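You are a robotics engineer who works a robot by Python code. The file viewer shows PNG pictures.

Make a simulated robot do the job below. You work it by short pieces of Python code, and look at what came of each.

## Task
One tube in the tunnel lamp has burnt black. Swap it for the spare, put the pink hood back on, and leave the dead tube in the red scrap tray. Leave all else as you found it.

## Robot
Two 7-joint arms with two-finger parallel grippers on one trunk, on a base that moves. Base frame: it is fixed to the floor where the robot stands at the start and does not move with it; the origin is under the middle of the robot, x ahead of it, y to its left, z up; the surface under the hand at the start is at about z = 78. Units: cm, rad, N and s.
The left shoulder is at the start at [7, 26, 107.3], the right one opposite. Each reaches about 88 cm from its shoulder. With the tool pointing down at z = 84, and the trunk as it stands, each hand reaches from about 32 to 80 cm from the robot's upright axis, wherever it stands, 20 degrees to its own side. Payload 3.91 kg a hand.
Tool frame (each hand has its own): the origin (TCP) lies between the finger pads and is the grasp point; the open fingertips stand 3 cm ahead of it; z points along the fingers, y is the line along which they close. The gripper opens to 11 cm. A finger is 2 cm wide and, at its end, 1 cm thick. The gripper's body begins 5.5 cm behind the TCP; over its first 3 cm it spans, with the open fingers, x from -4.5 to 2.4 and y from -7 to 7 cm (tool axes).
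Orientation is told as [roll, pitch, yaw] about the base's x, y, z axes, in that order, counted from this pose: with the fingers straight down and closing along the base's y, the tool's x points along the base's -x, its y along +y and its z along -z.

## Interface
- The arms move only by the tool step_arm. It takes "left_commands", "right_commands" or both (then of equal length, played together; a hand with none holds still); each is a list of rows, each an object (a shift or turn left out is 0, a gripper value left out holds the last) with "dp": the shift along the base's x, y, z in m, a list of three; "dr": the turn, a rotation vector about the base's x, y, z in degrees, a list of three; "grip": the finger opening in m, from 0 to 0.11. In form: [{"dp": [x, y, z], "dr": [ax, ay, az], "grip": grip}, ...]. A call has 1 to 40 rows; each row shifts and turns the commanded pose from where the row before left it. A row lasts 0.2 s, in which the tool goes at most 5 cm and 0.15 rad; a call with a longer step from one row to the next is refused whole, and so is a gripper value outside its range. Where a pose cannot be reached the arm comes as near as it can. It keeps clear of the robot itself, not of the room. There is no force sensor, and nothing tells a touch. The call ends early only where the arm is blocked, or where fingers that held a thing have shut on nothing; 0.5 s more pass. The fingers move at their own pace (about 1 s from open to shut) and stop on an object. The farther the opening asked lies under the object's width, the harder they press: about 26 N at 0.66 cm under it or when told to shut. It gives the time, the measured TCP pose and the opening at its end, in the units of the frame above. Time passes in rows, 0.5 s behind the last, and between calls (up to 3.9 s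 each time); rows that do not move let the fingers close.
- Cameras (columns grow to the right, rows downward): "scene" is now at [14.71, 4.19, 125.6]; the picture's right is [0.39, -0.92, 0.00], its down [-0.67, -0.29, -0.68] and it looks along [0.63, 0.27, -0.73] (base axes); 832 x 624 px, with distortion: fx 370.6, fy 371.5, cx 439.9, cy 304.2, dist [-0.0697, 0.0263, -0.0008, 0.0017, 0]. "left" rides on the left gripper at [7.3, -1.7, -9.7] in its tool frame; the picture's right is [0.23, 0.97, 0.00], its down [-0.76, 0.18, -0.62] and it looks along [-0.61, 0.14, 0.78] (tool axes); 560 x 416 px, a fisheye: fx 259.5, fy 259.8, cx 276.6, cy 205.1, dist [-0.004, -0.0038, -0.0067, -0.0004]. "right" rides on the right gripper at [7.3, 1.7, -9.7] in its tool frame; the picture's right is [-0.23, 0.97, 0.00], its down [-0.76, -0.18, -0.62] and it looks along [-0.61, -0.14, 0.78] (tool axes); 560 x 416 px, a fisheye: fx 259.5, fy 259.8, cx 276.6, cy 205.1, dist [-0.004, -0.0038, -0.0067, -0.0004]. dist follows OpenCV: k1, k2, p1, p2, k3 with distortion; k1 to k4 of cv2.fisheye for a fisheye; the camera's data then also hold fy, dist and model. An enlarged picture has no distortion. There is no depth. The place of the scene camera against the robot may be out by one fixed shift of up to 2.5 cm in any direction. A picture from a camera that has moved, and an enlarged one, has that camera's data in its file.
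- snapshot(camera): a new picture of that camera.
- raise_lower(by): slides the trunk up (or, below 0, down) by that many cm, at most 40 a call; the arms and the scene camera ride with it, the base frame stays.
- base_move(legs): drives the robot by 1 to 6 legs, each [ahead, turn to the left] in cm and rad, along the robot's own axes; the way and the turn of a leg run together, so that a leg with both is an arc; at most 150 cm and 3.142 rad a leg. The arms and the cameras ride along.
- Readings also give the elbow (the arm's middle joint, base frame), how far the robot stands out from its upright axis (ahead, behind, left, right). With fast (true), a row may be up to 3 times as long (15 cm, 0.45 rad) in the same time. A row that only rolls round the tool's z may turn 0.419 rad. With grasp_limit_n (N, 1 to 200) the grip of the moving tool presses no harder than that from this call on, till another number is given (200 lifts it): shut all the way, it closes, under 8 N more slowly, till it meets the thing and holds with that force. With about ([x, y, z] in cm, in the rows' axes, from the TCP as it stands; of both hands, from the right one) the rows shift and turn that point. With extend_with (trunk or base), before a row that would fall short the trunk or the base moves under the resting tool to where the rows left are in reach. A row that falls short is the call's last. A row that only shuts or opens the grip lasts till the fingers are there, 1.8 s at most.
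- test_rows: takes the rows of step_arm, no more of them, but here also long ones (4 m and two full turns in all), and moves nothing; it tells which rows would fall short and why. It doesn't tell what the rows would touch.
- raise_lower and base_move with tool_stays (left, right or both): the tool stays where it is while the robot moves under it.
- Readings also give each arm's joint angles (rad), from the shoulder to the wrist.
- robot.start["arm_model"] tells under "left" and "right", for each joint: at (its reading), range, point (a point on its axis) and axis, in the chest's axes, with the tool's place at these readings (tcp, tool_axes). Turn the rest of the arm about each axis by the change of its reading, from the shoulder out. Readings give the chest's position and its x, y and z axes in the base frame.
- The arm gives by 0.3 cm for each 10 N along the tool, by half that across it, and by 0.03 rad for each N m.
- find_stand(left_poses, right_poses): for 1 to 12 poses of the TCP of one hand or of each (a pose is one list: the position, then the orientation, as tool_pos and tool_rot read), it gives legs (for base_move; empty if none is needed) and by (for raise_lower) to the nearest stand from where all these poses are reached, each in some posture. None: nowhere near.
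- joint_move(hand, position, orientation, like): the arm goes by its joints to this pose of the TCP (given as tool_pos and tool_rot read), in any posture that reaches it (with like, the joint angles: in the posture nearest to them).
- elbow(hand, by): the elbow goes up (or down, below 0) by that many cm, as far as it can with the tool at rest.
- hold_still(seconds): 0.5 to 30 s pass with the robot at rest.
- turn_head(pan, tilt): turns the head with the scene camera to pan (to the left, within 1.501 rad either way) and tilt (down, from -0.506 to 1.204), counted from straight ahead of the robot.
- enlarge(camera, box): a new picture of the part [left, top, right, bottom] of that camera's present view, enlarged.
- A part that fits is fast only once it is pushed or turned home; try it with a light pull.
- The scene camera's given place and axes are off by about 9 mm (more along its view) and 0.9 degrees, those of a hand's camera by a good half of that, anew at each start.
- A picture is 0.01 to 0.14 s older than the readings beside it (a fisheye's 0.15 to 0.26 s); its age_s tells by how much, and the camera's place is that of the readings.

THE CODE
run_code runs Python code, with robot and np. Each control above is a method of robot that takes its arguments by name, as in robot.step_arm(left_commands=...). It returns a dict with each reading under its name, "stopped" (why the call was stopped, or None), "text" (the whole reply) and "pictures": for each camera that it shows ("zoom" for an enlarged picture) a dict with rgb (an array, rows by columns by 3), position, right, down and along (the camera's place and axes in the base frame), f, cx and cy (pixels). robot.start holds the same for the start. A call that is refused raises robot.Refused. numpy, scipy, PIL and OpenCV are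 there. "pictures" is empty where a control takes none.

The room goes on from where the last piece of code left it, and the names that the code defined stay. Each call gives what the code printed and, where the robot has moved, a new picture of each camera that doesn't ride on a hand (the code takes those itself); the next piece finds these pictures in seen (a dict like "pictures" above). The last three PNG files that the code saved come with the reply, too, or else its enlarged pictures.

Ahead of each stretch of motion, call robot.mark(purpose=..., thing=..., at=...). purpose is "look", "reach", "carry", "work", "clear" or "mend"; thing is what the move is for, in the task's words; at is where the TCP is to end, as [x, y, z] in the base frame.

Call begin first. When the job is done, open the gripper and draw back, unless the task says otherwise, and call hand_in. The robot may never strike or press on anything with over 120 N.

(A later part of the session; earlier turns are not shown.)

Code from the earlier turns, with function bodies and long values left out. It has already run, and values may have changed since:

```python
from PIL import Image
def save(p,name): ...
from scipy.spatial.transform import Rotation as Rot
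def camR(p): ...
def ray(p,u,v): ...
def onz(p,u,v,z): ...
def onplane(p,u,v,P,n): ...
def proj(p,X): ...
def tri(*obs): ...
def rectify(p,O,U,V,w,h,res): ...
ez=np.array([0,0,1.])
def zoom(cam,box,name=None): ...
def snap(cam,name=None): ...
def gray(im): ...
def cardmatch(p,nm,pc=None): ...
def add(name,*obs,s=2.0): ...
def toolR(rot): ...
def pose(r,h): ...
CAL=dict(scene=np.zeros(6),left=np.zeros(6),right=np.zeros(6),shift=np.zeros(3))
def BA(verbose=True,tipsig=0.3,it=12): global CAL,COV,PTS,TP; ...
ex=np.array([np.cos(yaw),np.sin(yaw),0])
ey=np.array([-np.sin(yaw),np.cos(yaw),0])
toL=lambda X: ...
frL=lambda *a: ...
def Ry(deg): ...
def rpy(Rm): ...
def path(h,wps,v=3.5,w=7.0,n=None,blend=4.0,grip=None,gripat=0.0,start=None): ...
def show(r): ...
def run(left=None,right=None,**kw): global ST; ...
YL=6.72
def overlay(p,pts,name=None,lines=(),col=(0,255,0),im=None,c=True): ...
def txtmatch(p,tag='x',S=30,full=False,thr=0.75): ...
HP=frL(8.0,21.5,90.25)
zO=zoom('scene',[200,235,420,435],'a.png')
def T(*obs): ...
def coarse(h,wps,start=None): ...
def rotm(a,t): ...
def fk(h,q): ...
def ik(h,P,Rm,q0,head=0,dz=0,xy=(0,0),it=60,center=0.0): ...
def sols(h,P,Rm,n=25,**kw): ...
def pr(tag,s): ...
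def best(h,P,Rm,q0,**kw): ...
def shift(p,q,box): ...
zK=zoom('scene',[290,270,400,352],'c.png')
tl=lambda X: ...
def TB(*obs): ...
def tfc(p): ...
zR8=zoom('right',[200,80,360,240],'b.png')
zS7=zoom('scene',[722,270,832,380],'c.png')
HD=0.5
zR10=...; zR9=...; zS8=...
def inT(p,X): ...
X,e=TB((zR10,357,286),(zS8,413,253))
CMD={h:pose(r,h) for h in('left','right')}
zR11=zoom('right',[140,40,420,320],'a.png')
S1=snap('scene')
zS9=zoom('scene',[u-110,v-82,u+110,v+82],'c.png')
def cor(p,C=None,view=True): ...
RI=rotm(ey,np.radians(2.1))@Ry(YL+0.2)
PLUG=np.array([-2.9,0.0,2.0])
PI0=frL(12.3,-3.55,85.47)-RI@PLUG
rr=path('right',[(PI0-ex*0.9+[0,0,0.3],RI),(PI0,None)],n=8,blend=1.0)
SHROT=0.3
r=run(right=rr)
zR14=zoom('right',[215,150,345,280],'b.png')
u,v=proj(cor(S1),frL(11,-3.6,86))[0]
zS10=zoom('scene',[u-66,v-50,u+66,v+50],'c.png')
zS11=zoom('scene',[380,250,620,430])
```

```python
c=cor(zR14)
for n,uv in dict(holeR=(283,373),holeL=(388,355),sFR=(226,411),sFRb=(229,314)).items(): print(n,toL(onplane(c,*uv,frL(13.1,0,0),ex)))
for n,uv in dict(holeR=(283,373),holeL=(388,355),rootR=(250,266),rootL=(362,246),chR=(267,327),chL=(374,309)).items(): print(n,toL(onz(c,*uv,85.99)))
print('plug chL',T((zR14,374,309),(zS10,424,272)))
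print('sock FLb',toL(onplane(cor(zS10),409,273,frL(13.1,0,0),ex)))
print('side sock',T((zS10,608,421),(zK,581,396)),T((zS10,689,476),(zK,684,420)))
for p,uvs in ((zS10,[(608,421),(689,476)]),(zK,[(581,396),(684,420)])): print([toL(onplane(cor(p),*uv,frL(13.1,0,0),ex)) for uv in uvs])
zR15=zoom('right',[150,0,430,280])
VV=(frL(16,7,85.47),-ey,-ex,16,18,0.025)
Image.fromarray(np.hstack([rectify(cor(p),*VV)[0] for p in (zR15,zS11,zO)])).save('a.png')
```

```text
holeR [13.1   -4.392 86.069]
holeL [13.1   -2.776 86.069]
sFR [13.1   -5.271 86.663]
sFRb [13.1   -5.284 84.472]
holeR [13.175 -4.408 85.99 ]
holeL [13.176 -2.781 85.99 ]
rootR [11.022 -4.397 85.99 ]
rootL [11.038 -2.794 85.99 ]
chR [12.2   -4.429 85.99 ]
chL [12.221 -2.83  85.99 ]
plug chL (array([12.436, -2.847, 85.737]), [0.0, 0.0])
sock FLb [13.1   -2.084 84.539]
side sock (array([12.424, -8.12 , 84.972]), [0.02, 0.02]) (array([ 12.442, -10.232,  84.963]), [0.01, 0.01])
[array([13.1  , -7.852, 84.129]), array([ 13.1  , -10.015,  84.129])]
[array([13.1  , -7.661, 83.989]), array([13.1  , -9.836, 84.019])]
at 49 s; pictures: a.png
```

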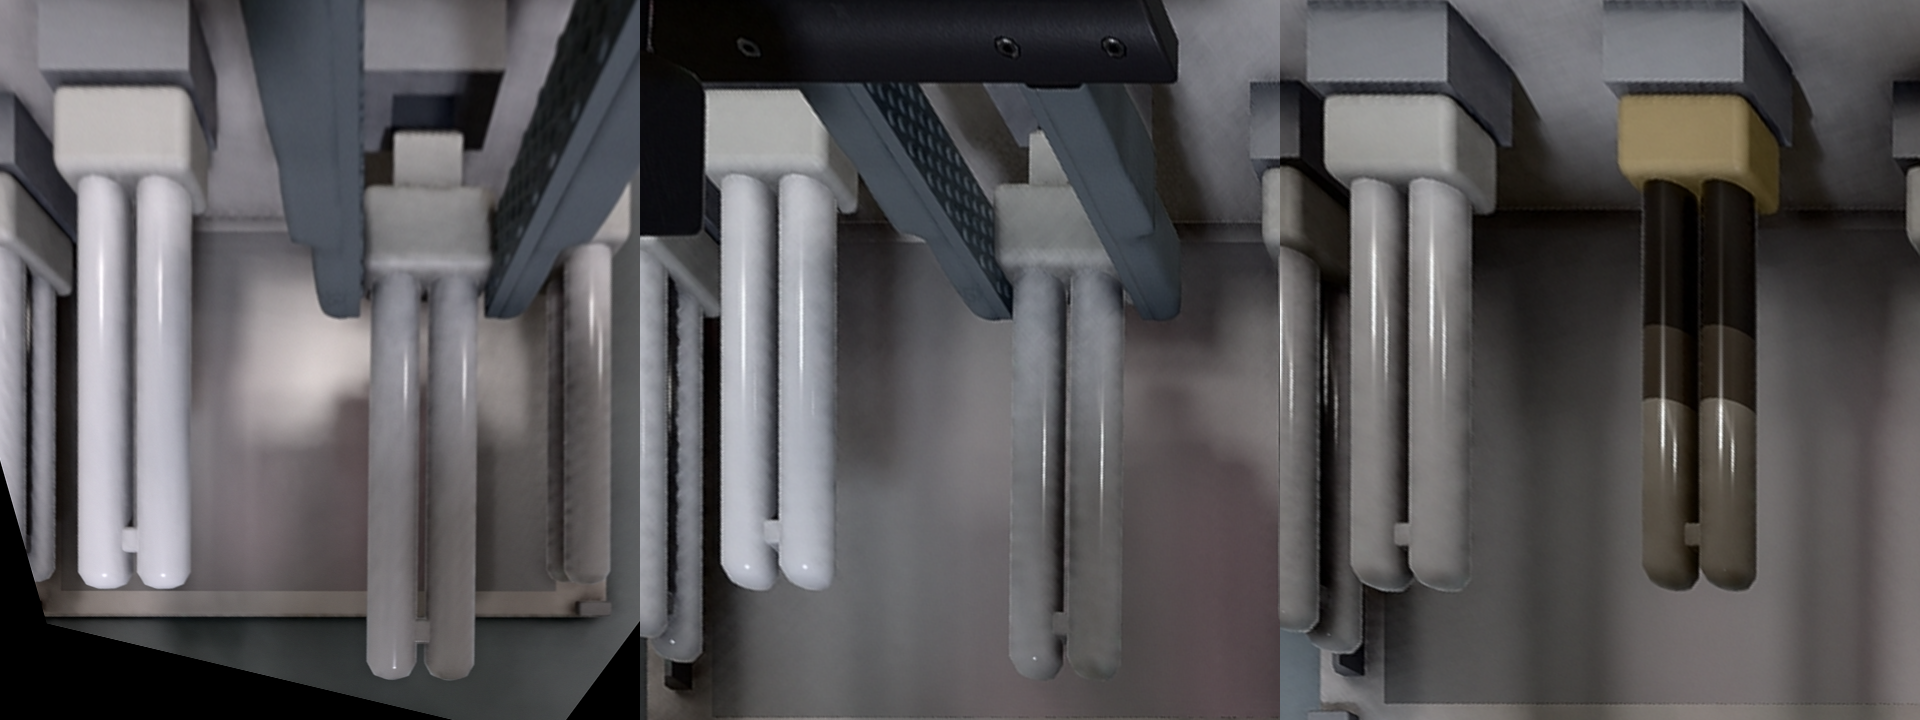

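```python
PI1=PI0+ey*0.03+[0,0,0.06]
robot.mark(purpose='work',thing='spare tube',at=(PI1+ex*2.3).tolist())
r=run(right=path('right',[(PI1+ex*0.3,None),(PI1+ex*2.3,None)],n=9,blend=0.1))
def looksock():
    global a_,b_,c_
    a_=zoom('right',[150,0,430,280]); b_=zoom('scene',[380,250,620,430]); c_=zoom('right',[215,130,385,300],'b.png')
    print(toL(tfc(a_)[0]),rpy(tfc(a_)[1]))
    print('lamp shift px',shift(zS11,b_,(330,520,480,604)),shift(zS11,b_,(640,150,740,350)),shift(zS11,b_,(22,190,130,320)),'hood',shift(zS11,b_,(22,22,150,120)))
    Image.fromarray(np.hstack([rectify(cor(p),*VV)[0] for p in (a_,b_)])).save('a.png'); save(b_,'c.png')
looksock()
```

```text
t 51.1 stopped None chest [0.0, 0.01, 107.29] base [-0.26, 0.11, 0.495]
left [28.27, 56.31, 96.12] [0.003, -0.003, -3.024] g 4.5 L [ 3.04 23.79 96.12] err [-0.03 -0.02  0.02] q [-0.693, 2.562, 0.553, 1.805, -0.984, 0.586, -0.923] elb [4.74, 54.17, 130.53]
right [40.01, 30.24, 87.7] [-0.002, 0.03, 0.123] g 3.13 L [11.65 -3.48 87.7 ] err [-0.13  0.04  0.07] q [2.087, -0.267, -2.152, 1.435, -0.885, 0.613, -2.574] elb [40.74, 6.7, 123.57]
[11.637 -3.555 87.695] [-0.001  0.032  0.123]
lamp shift px (0, 0, 0.98) (0, 0, 0.99) (0, 0, 0.98) hood (-1, 1, 1.0)
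at 51 s; pictures: scene, b.png, a.png, c.png
```

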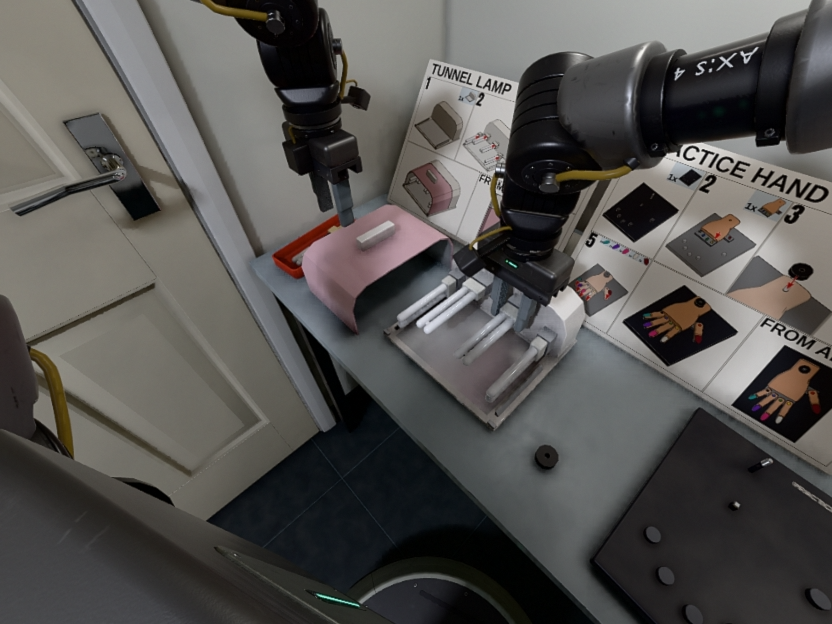

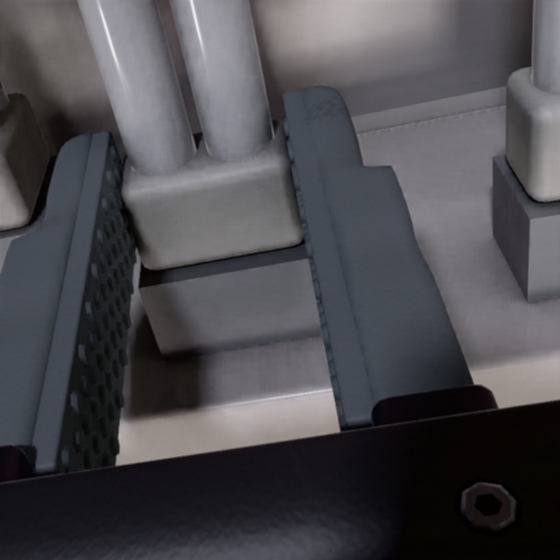

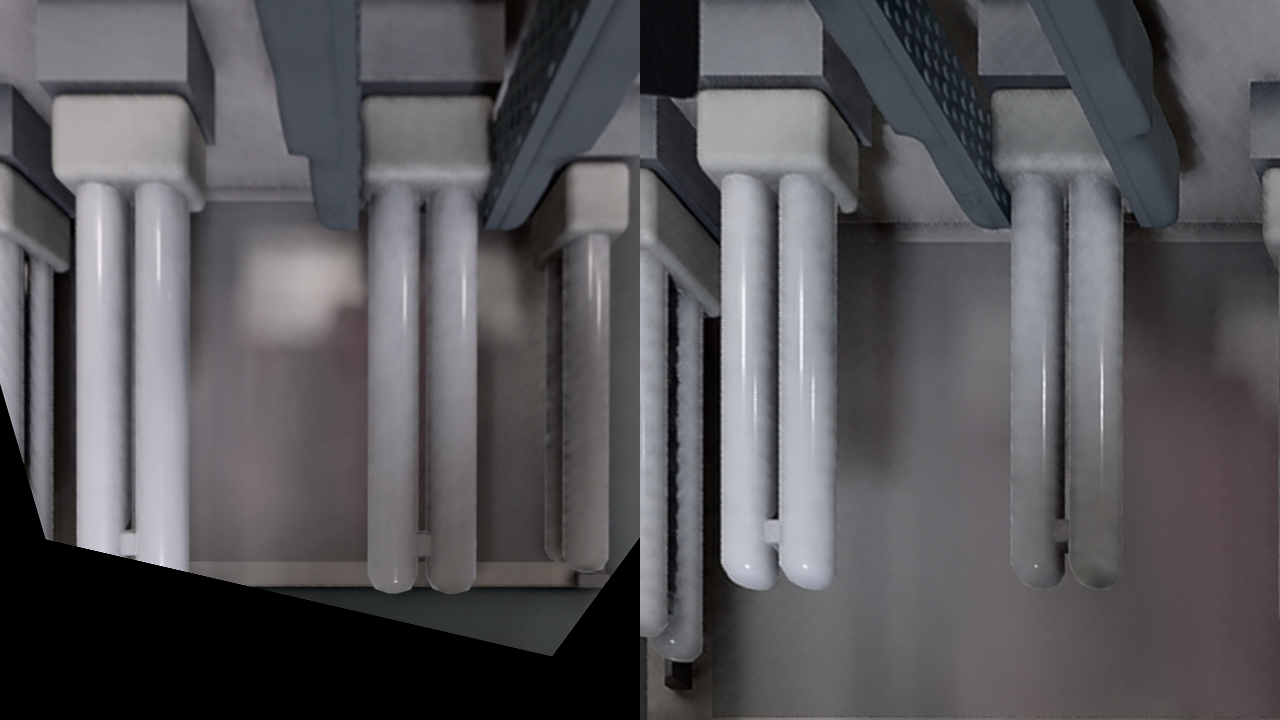

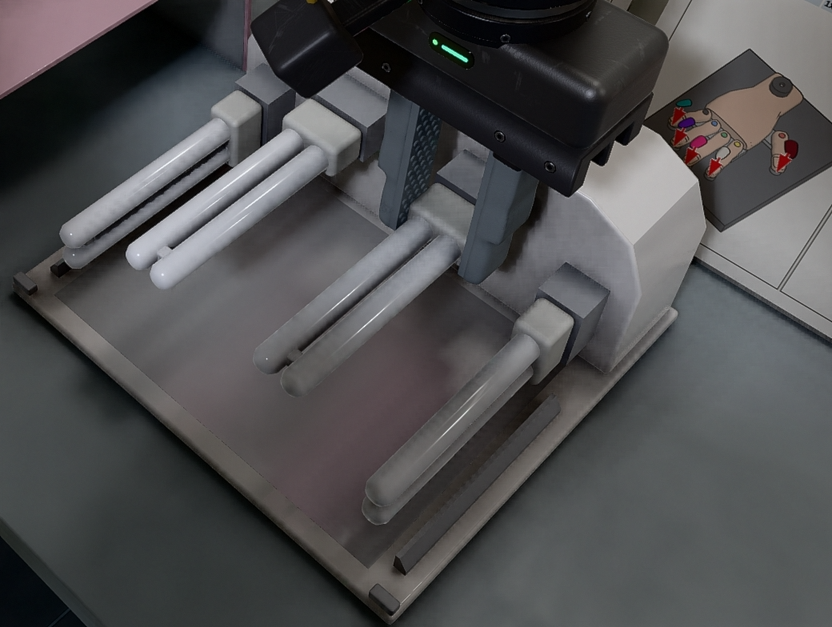

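```python
robot.mark(purpose='work',thing='spare tube',at=(PI1+ex*2.6).tolist())
r=run(right=[dict(dp=(ex*0.0015).tolist()),dict(dp=(ex*0.0015).tolist()),dict(dp=[0,0,0])])
b0=b_; looksock(); print('tube',shift(b0,b_,(240,320,340,405)))
```

```text
t 51.8 stopped None chest [-0.2, -0.03, 107.25] base [-0.26, 0.11, 0.495]
left [28.08, 56.34, 96.18] [0.003, -0.001, -3.024] g 4.5 L [ 2.86 23.84 96.18] err [-0.22  0.01  0.08] q [-0.693, 2.562, 0.553, 1.805, -0.984, 0.588, -0.923] elb [4.74, 54.17, 130.53]
right [40.02, 30.24, 87.71] [-0.002, 0.032, 0.123] g 3.11 L [11.66 -3.48 87.71] err [-0.42  0.    0.08] q [2.087, -0.265, -2.154, 1.431, -0.883, 0.616, -2.578] elb [41.1, 6.64, 123.56]
[11.654 -3.552 87.704] [-0.001  0.033  0.124]
lamp shift px (1, -1, 0.97) (1, 0, 0.99) (2, -1, 0.99) hood (-2, 2, 0.99)
tube (1, -1, 0.97)
at 52 s; pictures: scene, b.png, a.png, c.png
```

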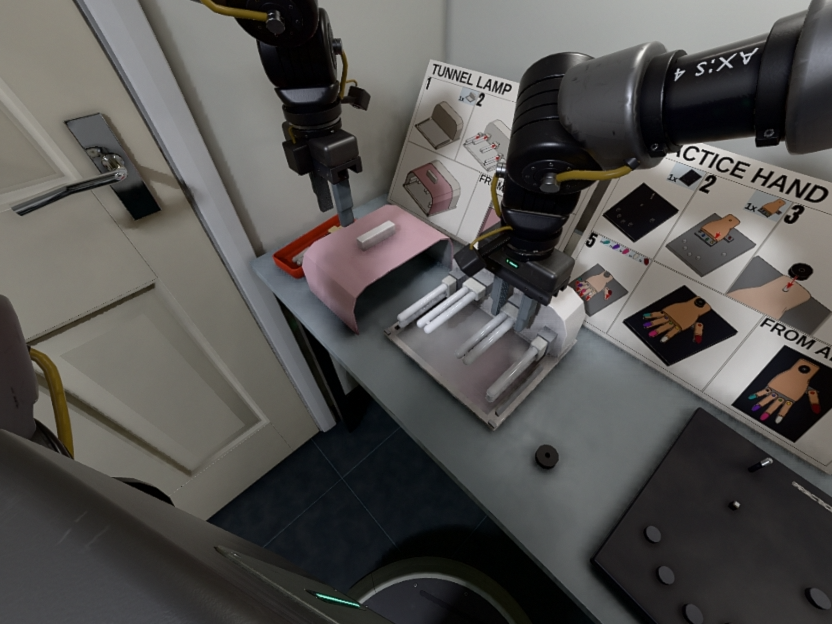

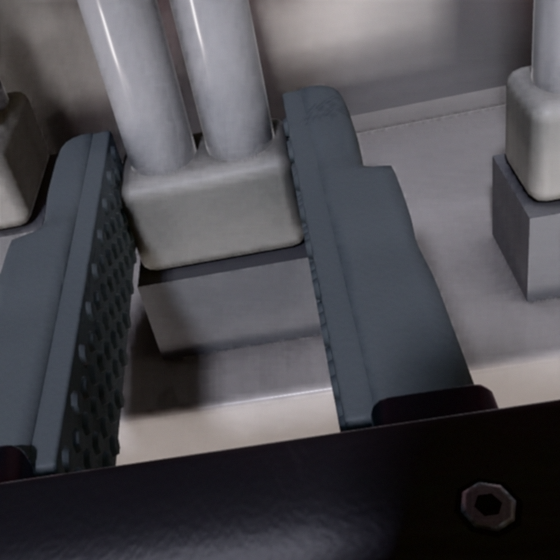

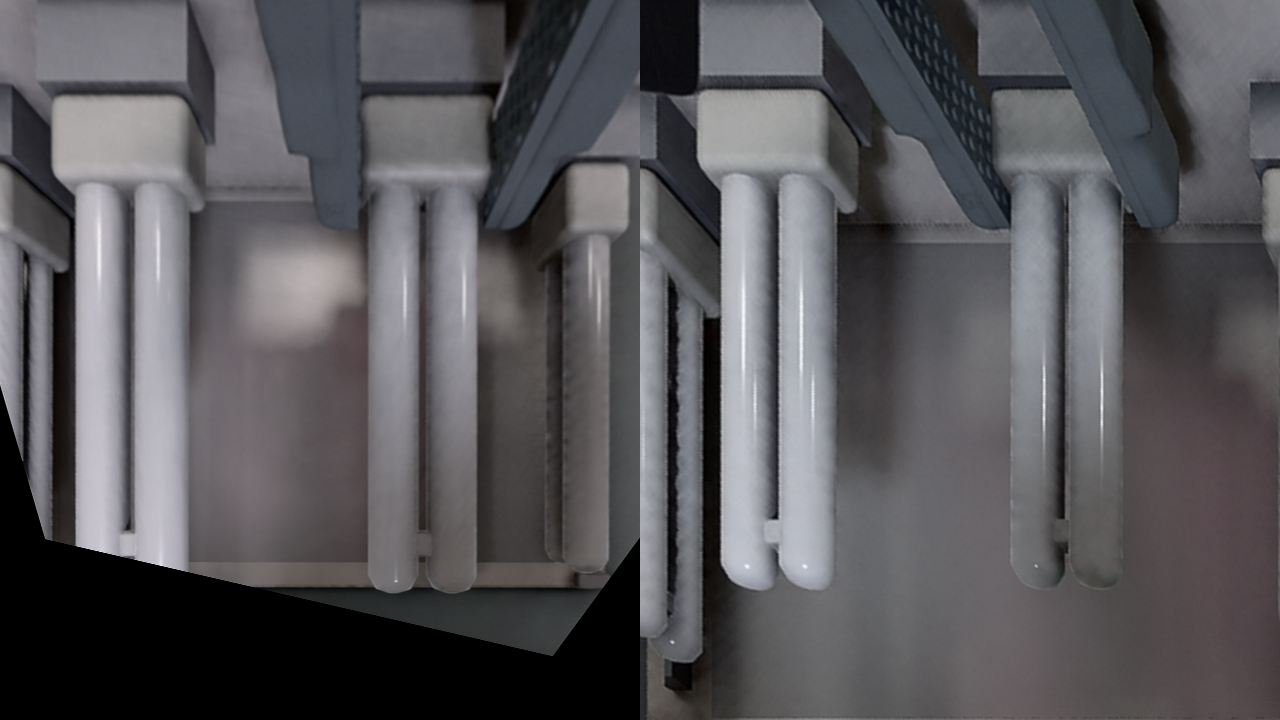

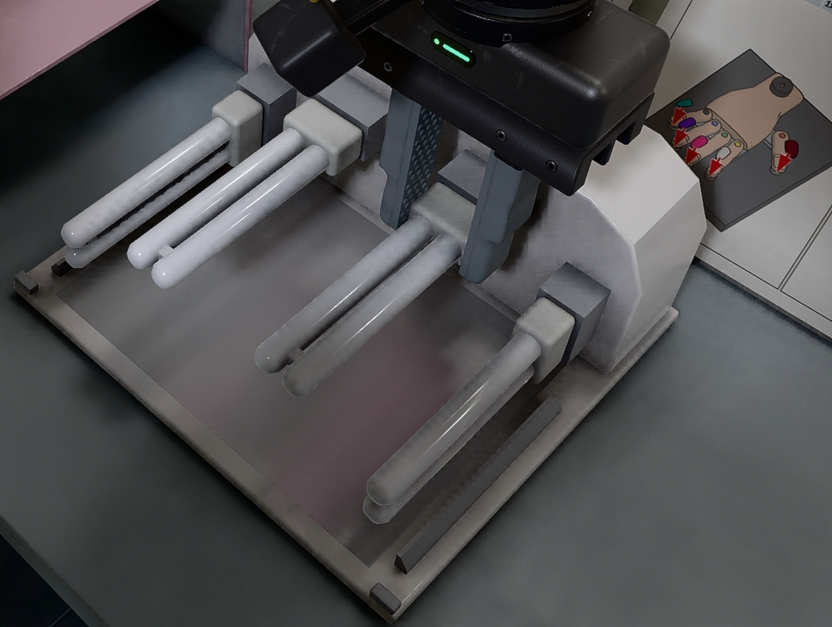

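```python
robot.mark(purpose='work',thing='spare tube',at=(PI1+ex*1.7).tolist())
r=run(right=[dict(dp=(-ex*0.002).tolist(),grip=0.0),dict(dp=(-ex*0.002).tolist()),dict(dp=[0,0,0]),dict(dp=[0,0,0]),dict(dp=(-ex*0.0015).tolist()),dict(dp=(-ex*0.002).tolist()),dict(dp=(-ex*0.0015).tolist())],grasp_limit_n=2)
looksock(); print('tube',shift(b0,b_,(240,320,340,405)))
```

```text
t 53.7 stopped None chest [0.01, 0.04, 107.31] base [-0.27, 0.11, 0.497]
left [28.27, 56.35, 96.11] [0.003, -0.003, -3.024] g 4.5 L [ 3.05 23.83 96.11] err [-0.03  0.02  0.01] q [-0.693, 2.562, 0.553, 1.805, -0.984, 0.588, -0.923] elb [4.74, 54.17, 130.53]
right [39.5, 30.0, 87.72] [-0.002, 0.032, 0.123] g 3.19 L [11.12 -3.66 87.72] err [-0.04 -0.13  0.09] q [2.091, -0.267, -2.14, 1.452, -0.887, 0.606, -2.56] elb [40.54, 6.81, 123.41]
[11.109 -3.624 87.597] [-0.002  0.035  0.123]
lamp shift px (1, 0, 0.97) (1, 0, 0.99) (1, 0, 0.98) hood (-1, 1, 1.0)
tube (-7, 9, 0.97)
at 54 s; pictures: scene, b.png, a.png, c.png
```

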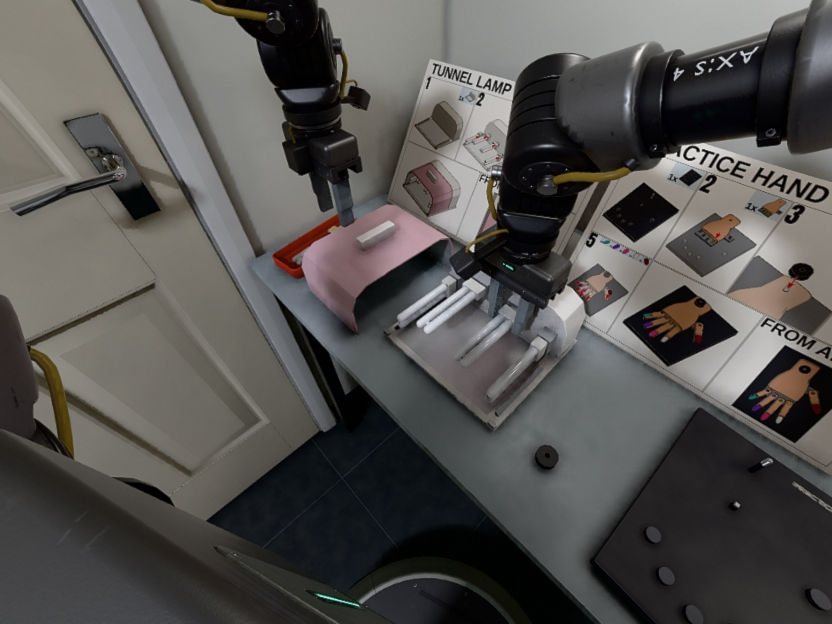

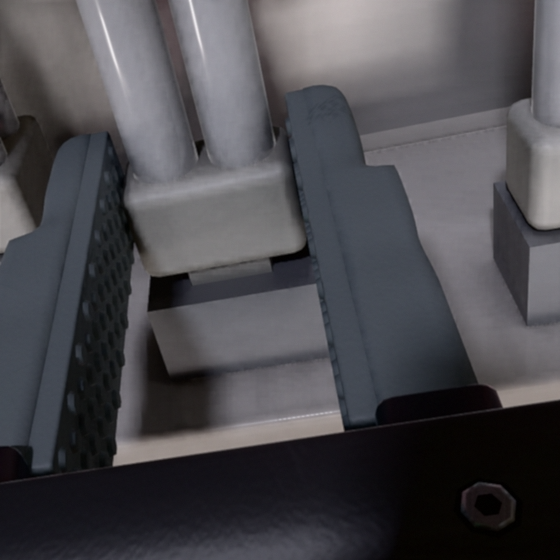

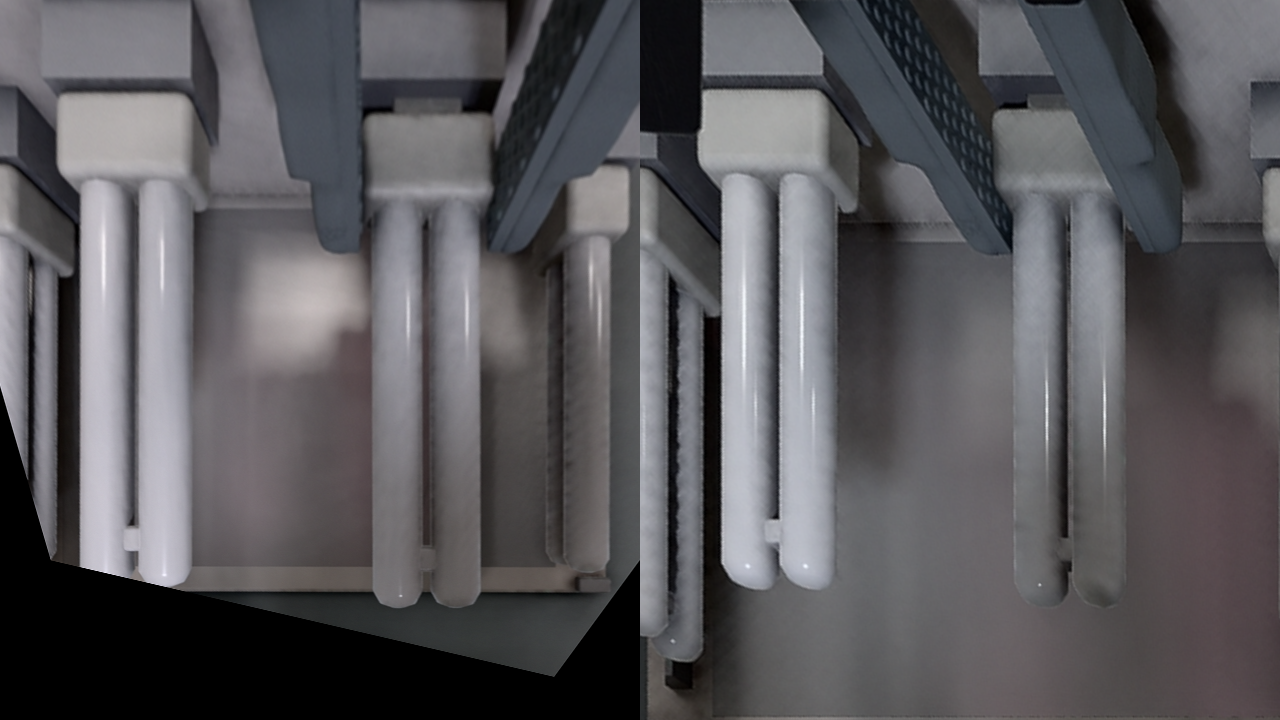

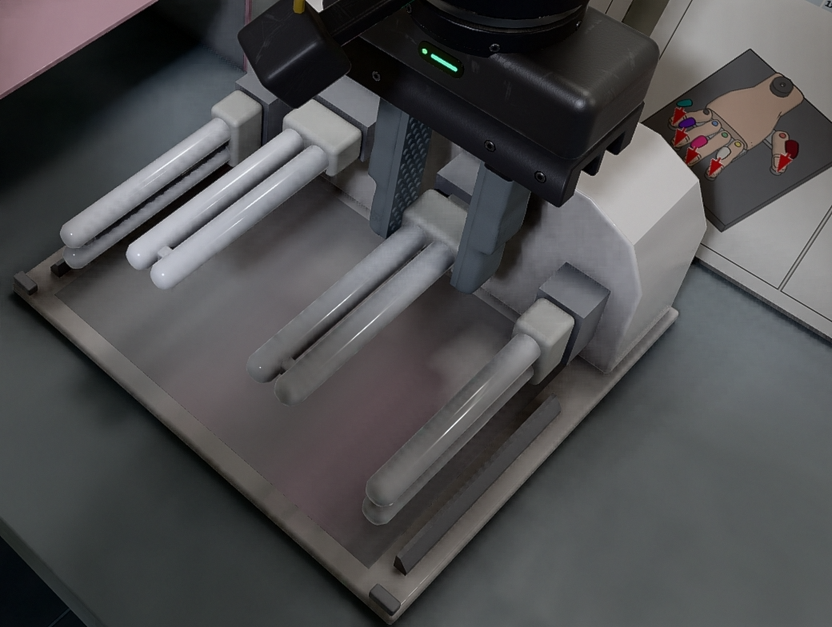

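```python
robot.mark(purpose='mend',thing='spare tube',at=(PI1-ex*0.2).tolist())
r=run(right=[dict(grip=0.0)]+path('right',[(PI1-ex*0.2+ey*0.04,None)],n=5),grasp_limit_n=200)
looksock(); zR16=zoom('right',[215,150,345,280],'b.png')
```

```text
t 55.2 stopped None chest [0.0, 0.05, 107.31] base [-0.26, 0.11, 0.495]
left [28.29, 56.35, 96.11] [0.003, -0.003, -3.024] g 4.5 L [ 3.07 23.83 96.11] err [-0.01  0.02  0.01] q [-0.693, 2.562, 0.553, 1.805, -0.984, 0.588, -0.923] elb [4.74, 54.17, 130.53]
right [37.57, 29.92, 87.79] [-0.004, 0.032, 0.123] g 3.11 L [ 9.19 -3.51 87.79] err [-0.08 -0.03  0.16] q [2.098, -0.274, -2.107, 1.494, -0.892, 0.581, -2.512] elb [40.3, 6.84, 123.86]
[ 9.135 -3.542 87.752] [-0.003  0.033  0.122]
lamp shift px (0, 0, 0.98) (0, 0, 0.99) (0, 0, 0.99) hood (-3, 2, 1.0)
at 55 s; pictures: scene, a.png, c.png, b.png
```

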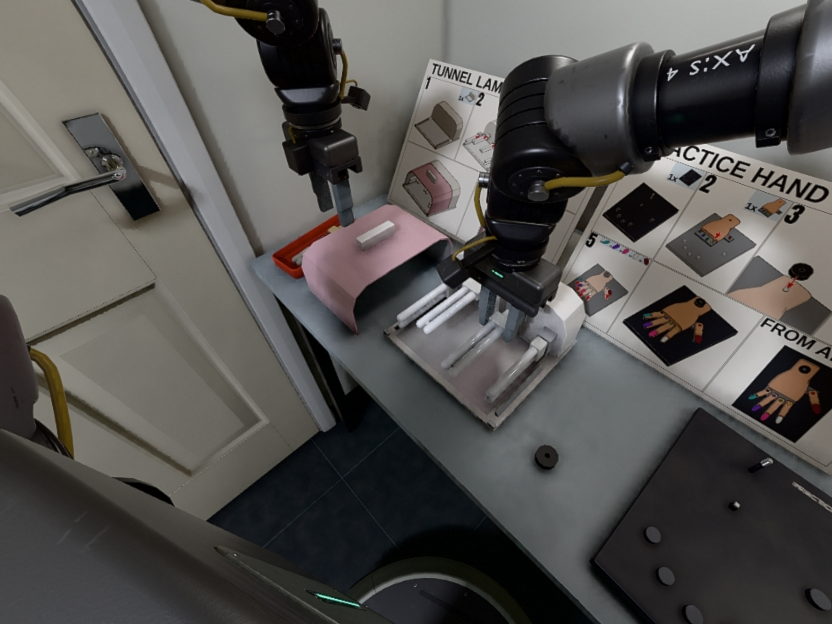

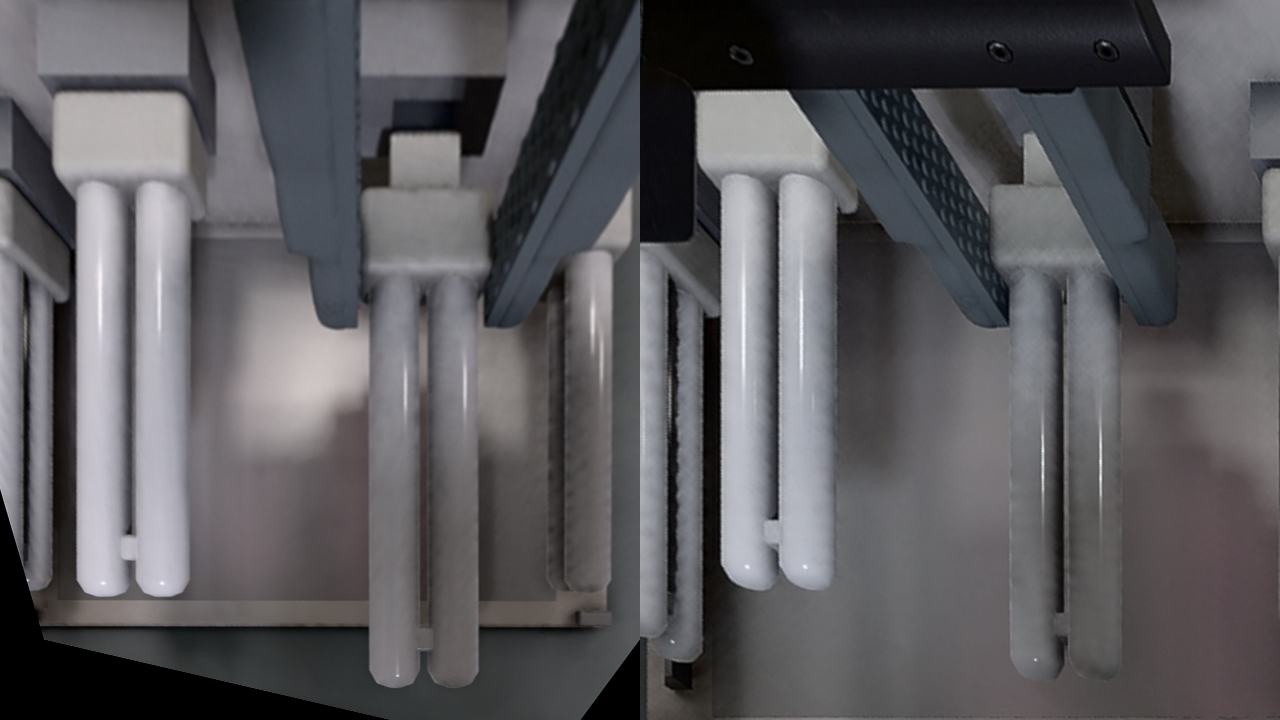

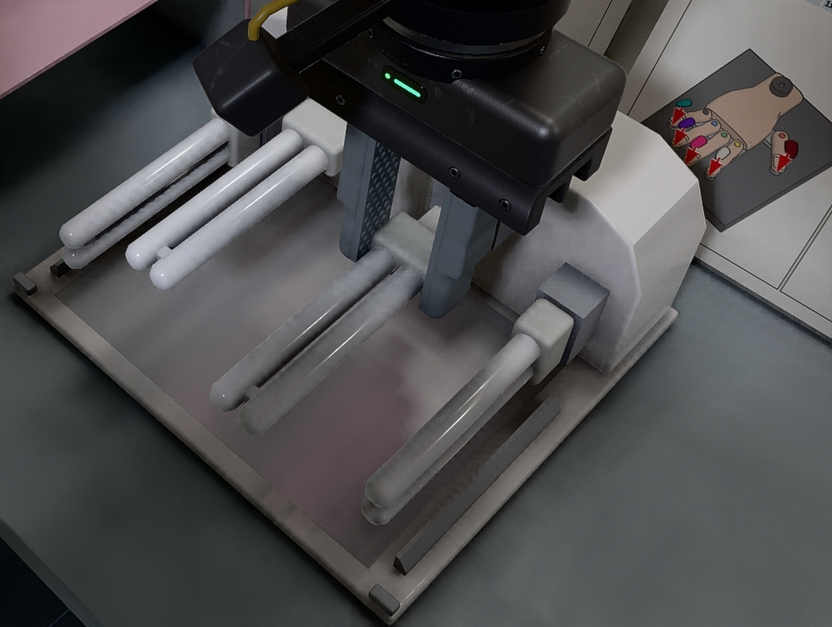

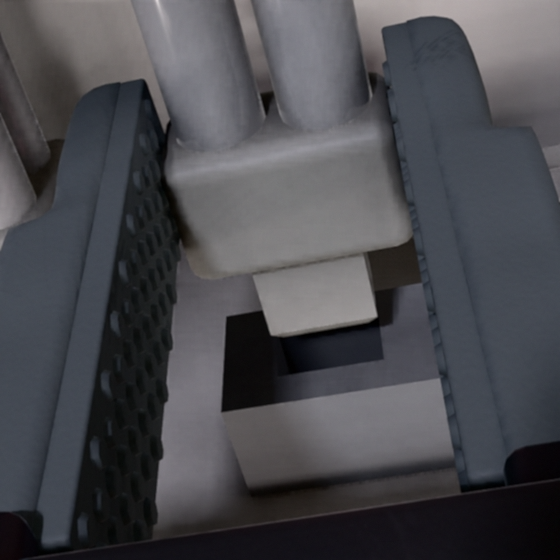

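```python
PI2=CMD['right'][0]-ey*0.05-[0,0,0.04]
robot.mark(purpose='work',thing='spare tube',at=(PI2+ex*2.3).tolist())
r=run(right=path('right',[(PI2+ex*0.3,None),(PI2+ex*2.85,None)],n=10,blend=0.1)+[dict(dp=[0,0,0])]*2)
looksock(); print('tube',shift(b0,b_,(240,320,340,405)))
```

```text
t 57.7 stopped None chest [-0.14, -0.09, 107.35] base [-0.27, 0.11, 0.495]
left [28.27, 56.32, 96.24] [0.003, -0.001, -3.024] g 4.5 L [ 3.04 23.8  96.24] err [-0.03 -0.01  0.14] q [-0.693, 2.562, 0.553, 1.805, -0.984, 0.588, -0.923] elb [4.74, 54.17, 130.53]
right [40.07, 30.09, 87.72] [-0.004, 0.039, 0.127] g 3.11 L [11.69 -3.63 87.72] err [-0.42 -0.14  0.13] q [2.086, -0.267, -2.155, 1.426, -0.883, 0.625, -2.585] elb [40.7, 6.96, 123.3]
[11.663 -3.691 87.674] [-0.003  0.038  0.125]
lamp shift px (7, -3, 0.95) (2, -1, 0.81) (5, -1, 0.95) hood (3, -1, 0.99)
tube (6, -2, 0.95)
at 58 s; pictures: scene, b.png, a.png, c.png
```

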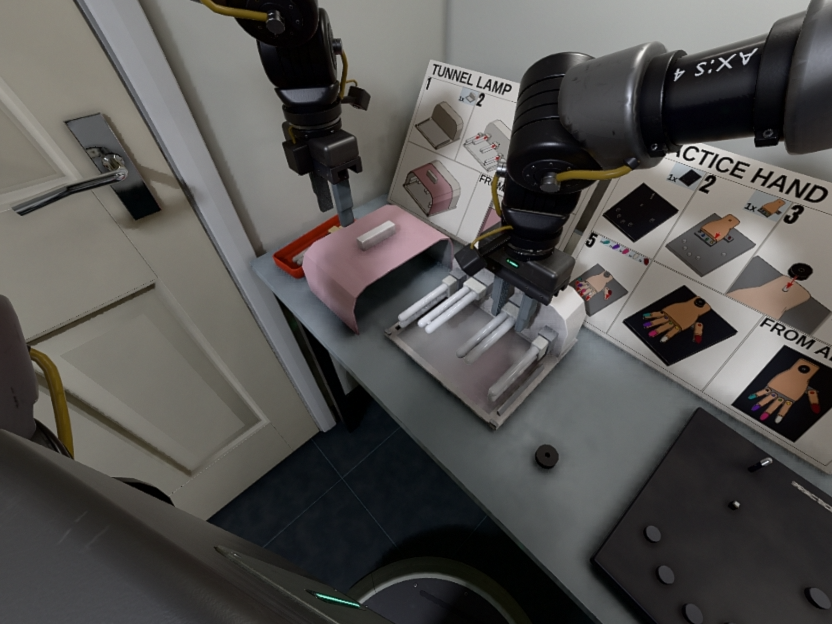

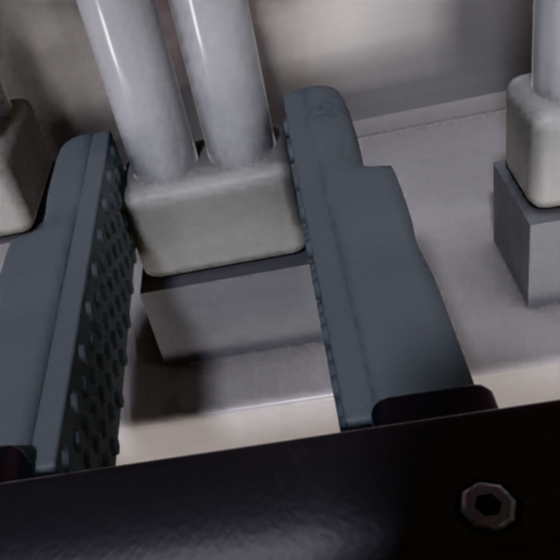

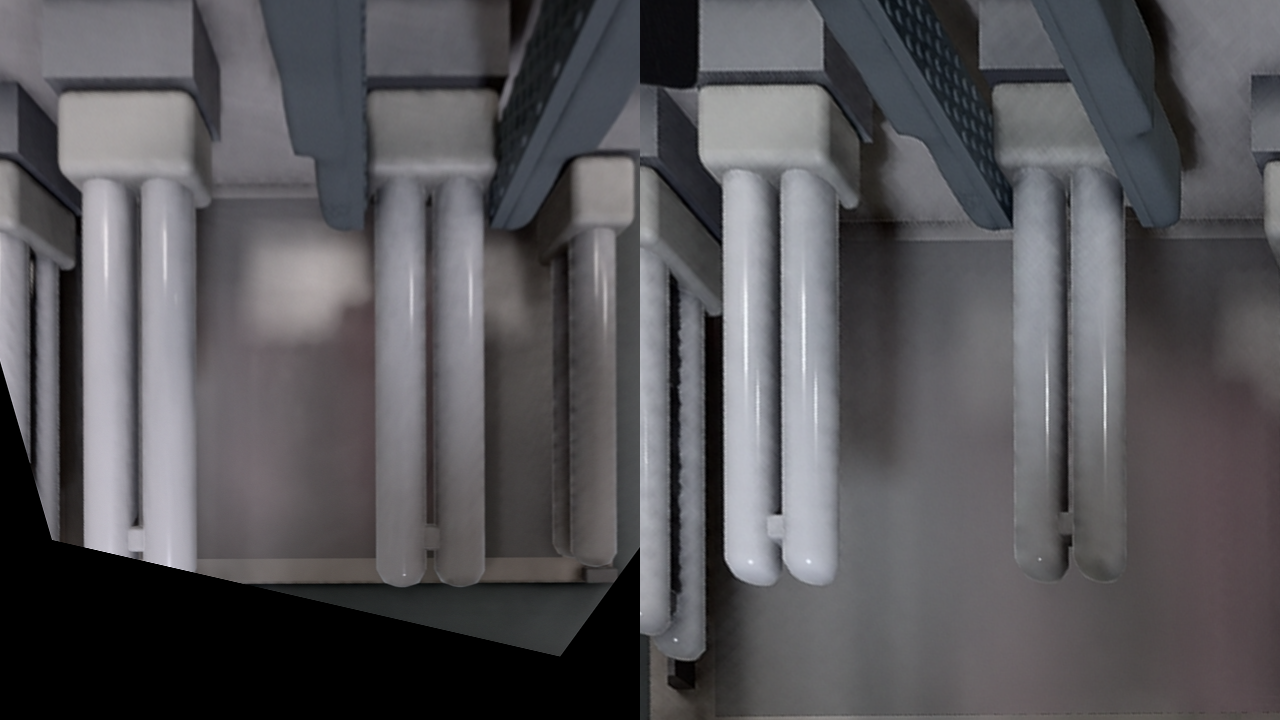

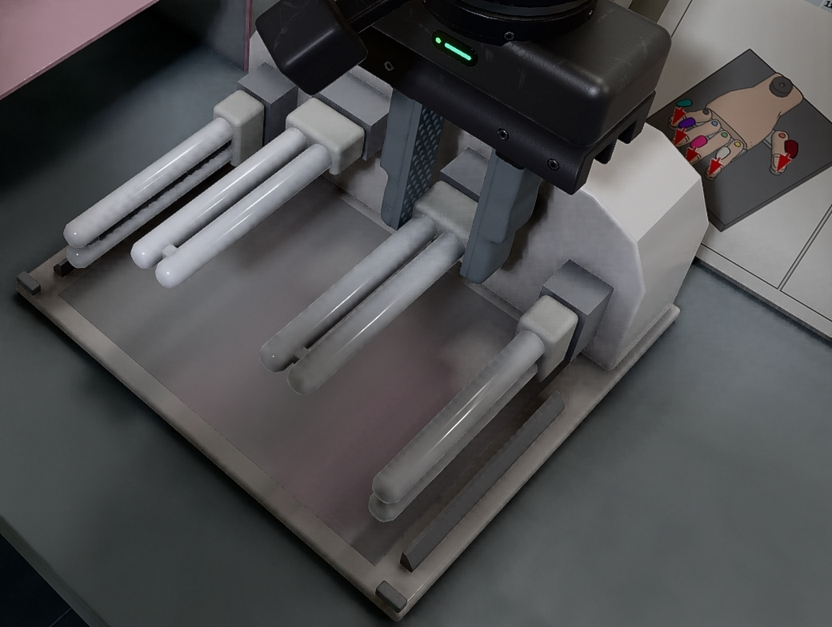

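```python
b1=b_; c1_=c_
robot.mark(purpose='work',thing='spare tube',at=(PI2+ex*2.0).tolist())
r=run(right=[dict(dp=(-ex*0.0018).tolist()),dict(dp=(-ex*0.0015).tolist())])
b2=zoom('scene',[380,250,620,430]); c2_=zoom('right',[215,130,385,300])
r=run(right=[dict(grip=0.0),dict(dp=[0,0,0]),dict(dp=[0,0,0])]+[dict(dp=(-ex*0.001).tolist())]*5,grasp_limit_n=1)
looksock(); print('tube',shift(b2,b_,(240,320,340,405)),'lamp',shift(b2,b_,(330,520,480,604)),'cap in hand',shift(c2_,c_,(150,140,280,240)),'socket in hand',shift(c2_,c_,(150,280,300,370)))
```

```text
t 58.4 stopped None chest [0.03, 0.13, 107.28] base [-0.25, 0.11, 0.495]
left [28.26, 56.39, 96.13] [0.003, -0.003, -3.024] g 4.5 L [ 3.04 23.87 96.13] err [-0.04  0.06  0.03] q [-0.693, 2.562, 0.553, 1.805, -0.984, 0.588, -0.923] elb [4.74, 54.17, 130.53]
right [40.03, 30.08, 87.68] [-0.006, 0.034, 0.129] g 3.11 L [11.65 -3.64 87.68] err [-0.13 -0.11  0.09] q [2.087, -0.267, -2.154, 1.433, -0.883, 0.618, -2.58] elb [40.7, 6.72, 123.18]
t 60.4 stopped None chest [0.09, -0.08, 107.17] base [-0.25, 0.11, 0.495]
left [28.16, 56.32, 96.07] [0.003, -0.003, -3.024] g 4.5 L [ 2.93 23.81 96.07] err [-0.14 -0.01 -0.03] q [-0.693, 2.562, 0.553, 1.805, -0.984, 0.588, -0.923] elb [4.74, 54.17, 130.53]
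right [39.81, 30.08, 87.85] [0.001, 0.032, 0.117] g 3.2 L [11.43 -3.61 87.85] err [ 0.15 -0.06  0.26] q [2.089, -0.262, -2.142, 1.449, -0.885, 0.602, -2.559] elb [40.54, 6.34, 123.45]
[11.473 -3.729 87.597] [0.002 0.032 0.117]
lamp shift px (4, 0, 0.95) (1, -1, 0.89) (2, 1, 0.97) hood (1, -1, 1.0)
tube (-1, 1, 0.98) lamp (-1, 1, 0.99) cap in hand (2, 10, 0.95) socket in hand (4, 9, 0.94)
at 60 s; pictures: scene, b.png, a.png, c.png
```

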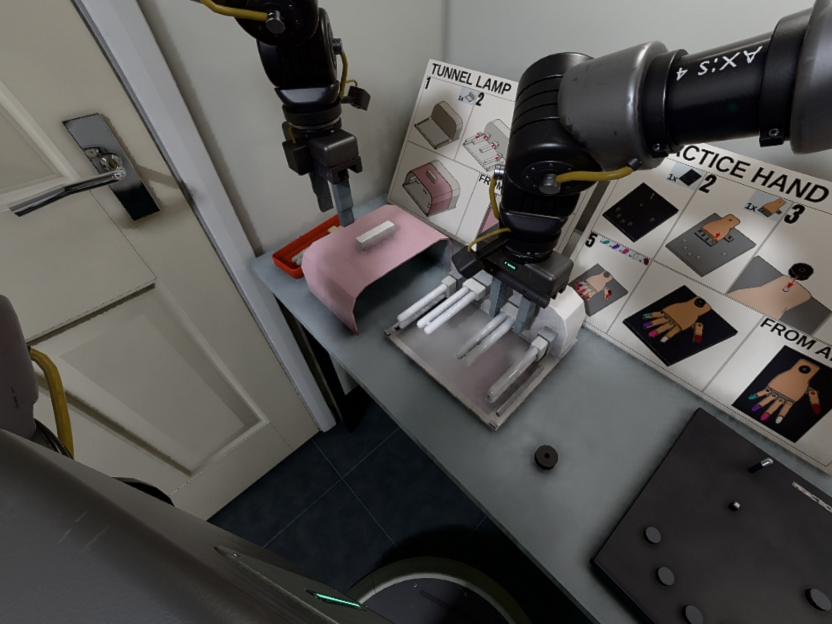

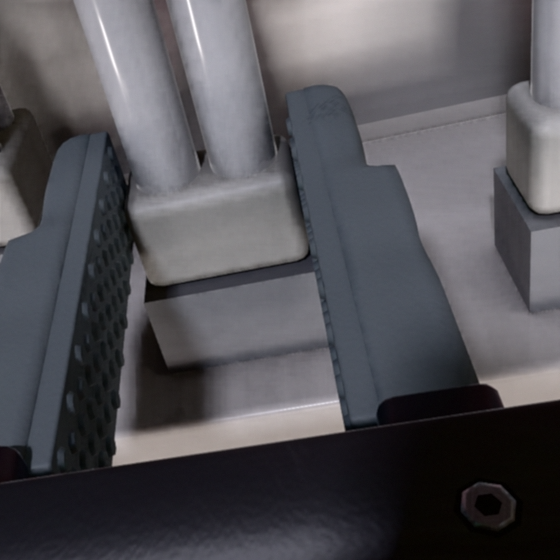

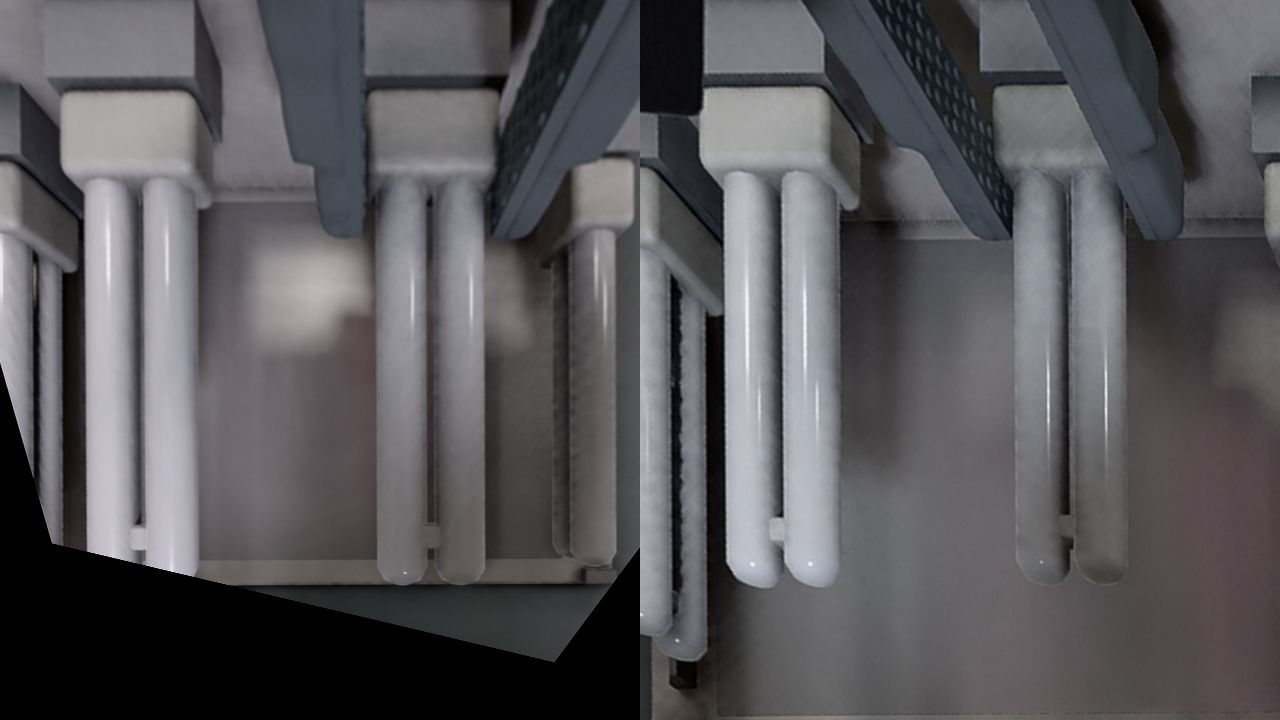

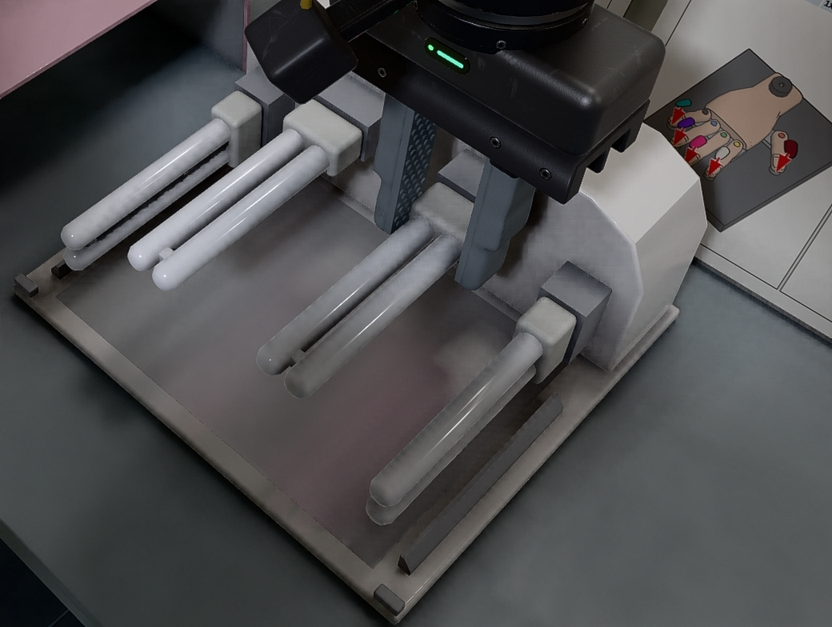

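```python
RW=frL(10,-10,100)
robot.mark(purpose='clear',thing='spare tube',at=RW.tolist())
r=run(right=[dict(grip=0.048)])
if r['right_gripper_width']>4.2:
    p=CMD['right'][0]
    r=run(right=path('right',[(p+[0,0,8]-ex*0.3,None),(RW,Ry(YL))],v=3,blend=3),grasp_limit_n=200)
    b3=zoom('scene',[380,250,620,430],'c.png'); zR17=zoom('right',[170,0,450,280],'b.png')
    Image.fromarray(np.hstack([rectify(cor(p),*VV)[0] for p in (zR17,b3)])).save('a.png')
    robot.mark(purpose='reach',thing='pink hood',at=HP.tolist())
    r=robot.base_move(legs=[[0,-0.495]],tool_stays='left'); ST=r
    CMD={h:pose(r,h) for h in('left','right')}; show(r)
    zO2=zoom('scene',[200,235,420,435],'c.png')
    Image.fromarray(np.hstack([rectify(cor(p),*VV)[0] for p in (zR17,zO2,zO)])).save('a.png')
    zL6=zoom('left',[130,0,430,300],'b.png'); print(txtmatch(zO2,full=True)); print(txtmatch(zO,full=True))
```

```text
t 61.0 stopped None chest [-0.07, -0.05, 107.15] base [-0.26, 0.11, 0.495]
left [28.18, 56.39, 95.97] [0.003, -0.003, -3.024] g 4.5 L [ 2.96 23.88 95.97] err [-0.12  0.06 -0.13] q [-0.693, 2.562, 0.553, 1.805, -0.984, 0.588, -0.923] elb [4.74, 54.17, 130.53]
right [39.63, 30.16, 87.81] [0.001, 0.031, 0.118] g 4.78 L [11.26 -3.51 87.81] err [-0.03  0.02  0.22] q [2.089, -0.264, -2.14, 1.45, -0.885, 0.6, -2.555] elb [40.85, 6.63, 123.41]
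t 63.1 stopped None chest [-0.03, -0.07, 107.15] base [-0.26, 0.11, 0.495]
left [28.23, 56.36, 95.97] [0.003, -0.003, -3.024] g 4.5 L [ 3.01 23.84 95.97] err [-0.07  0.03 -0.13] q [-0.693, 2.562, 0.553, 1.805, -0.984, 0.588, -0.923] elb [4.74, 54.17, 130.53]
right [39.11, 23.58, 100.08] [0.003, 0.001, 0.12] g 4.78 L [  9.98  -9.99 100.08] err [-0.02  0.01  0.08] q [2.353, -0.077, -2.007, 1.684, -0.965, 0.717, -2.522] elb [40.19, -1.27, 132.75]
t 67.9 stopped None chest [-0.03, -0.06, 107.15] base [0.05, 0.03, 0.008]
left [28.14, 56.35, 96.02] [0.001, -0.003, -3.026] g 4.5 L [ 2.92 23.84 96.02] err [0. 0. 0.] q [0.332, 2.019, -0.211, 2.143, -1.457, 0.435, -0.988] elb [4.55, 60.22, 123.14]
right [45.6, 2.59, 100.11] [0.004, 0.0, -0.378] g 4.78 L [ 13.97 -31.59 100.11] err [0. 0. 0.] q [2.351, -0.077, -2.005, 1.686, -0.967, 0.714, -2.517] elb [34.97, -20.37, 132.71]
[(0, np.float32(-0.051), np.float32(-0.066)), (1, np.float32(-0.035), np.float32(-0.067)), (2, np.float32(-0.014), np.float32(-0.071)), (3, np.float32(-0.0), np.float32(-0.072)), (4, np.float32(0.015), np.float32(-0.074)), (5, np.float32(-0.042), np.float32(-0.077)), (6, np.float32(-0.017), np.float32(-0.082)), (7, np.float32(0.013), np.float32(-0.081))]
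[(0, np.float32(-0.109), np.float32(-0.078)), (1, np.float32(-0.109), np.float32(-0.077)), (2, np.float32(-0.108), np.float32(-0.082)), (3, np.float32(-0.109), np.float32(-0.081)), (4, np.float32(-0.108), np.float32(-0.082)), (5, np.float32(-0.107), np.float32(-0.078)), (6, np.float32(-0.106), np.float32(-0.08)), (7, np.float32(-0.105), np.float32(-0.081))]
at 68 s; pictures: scene, c.png, a.png, b.png
```

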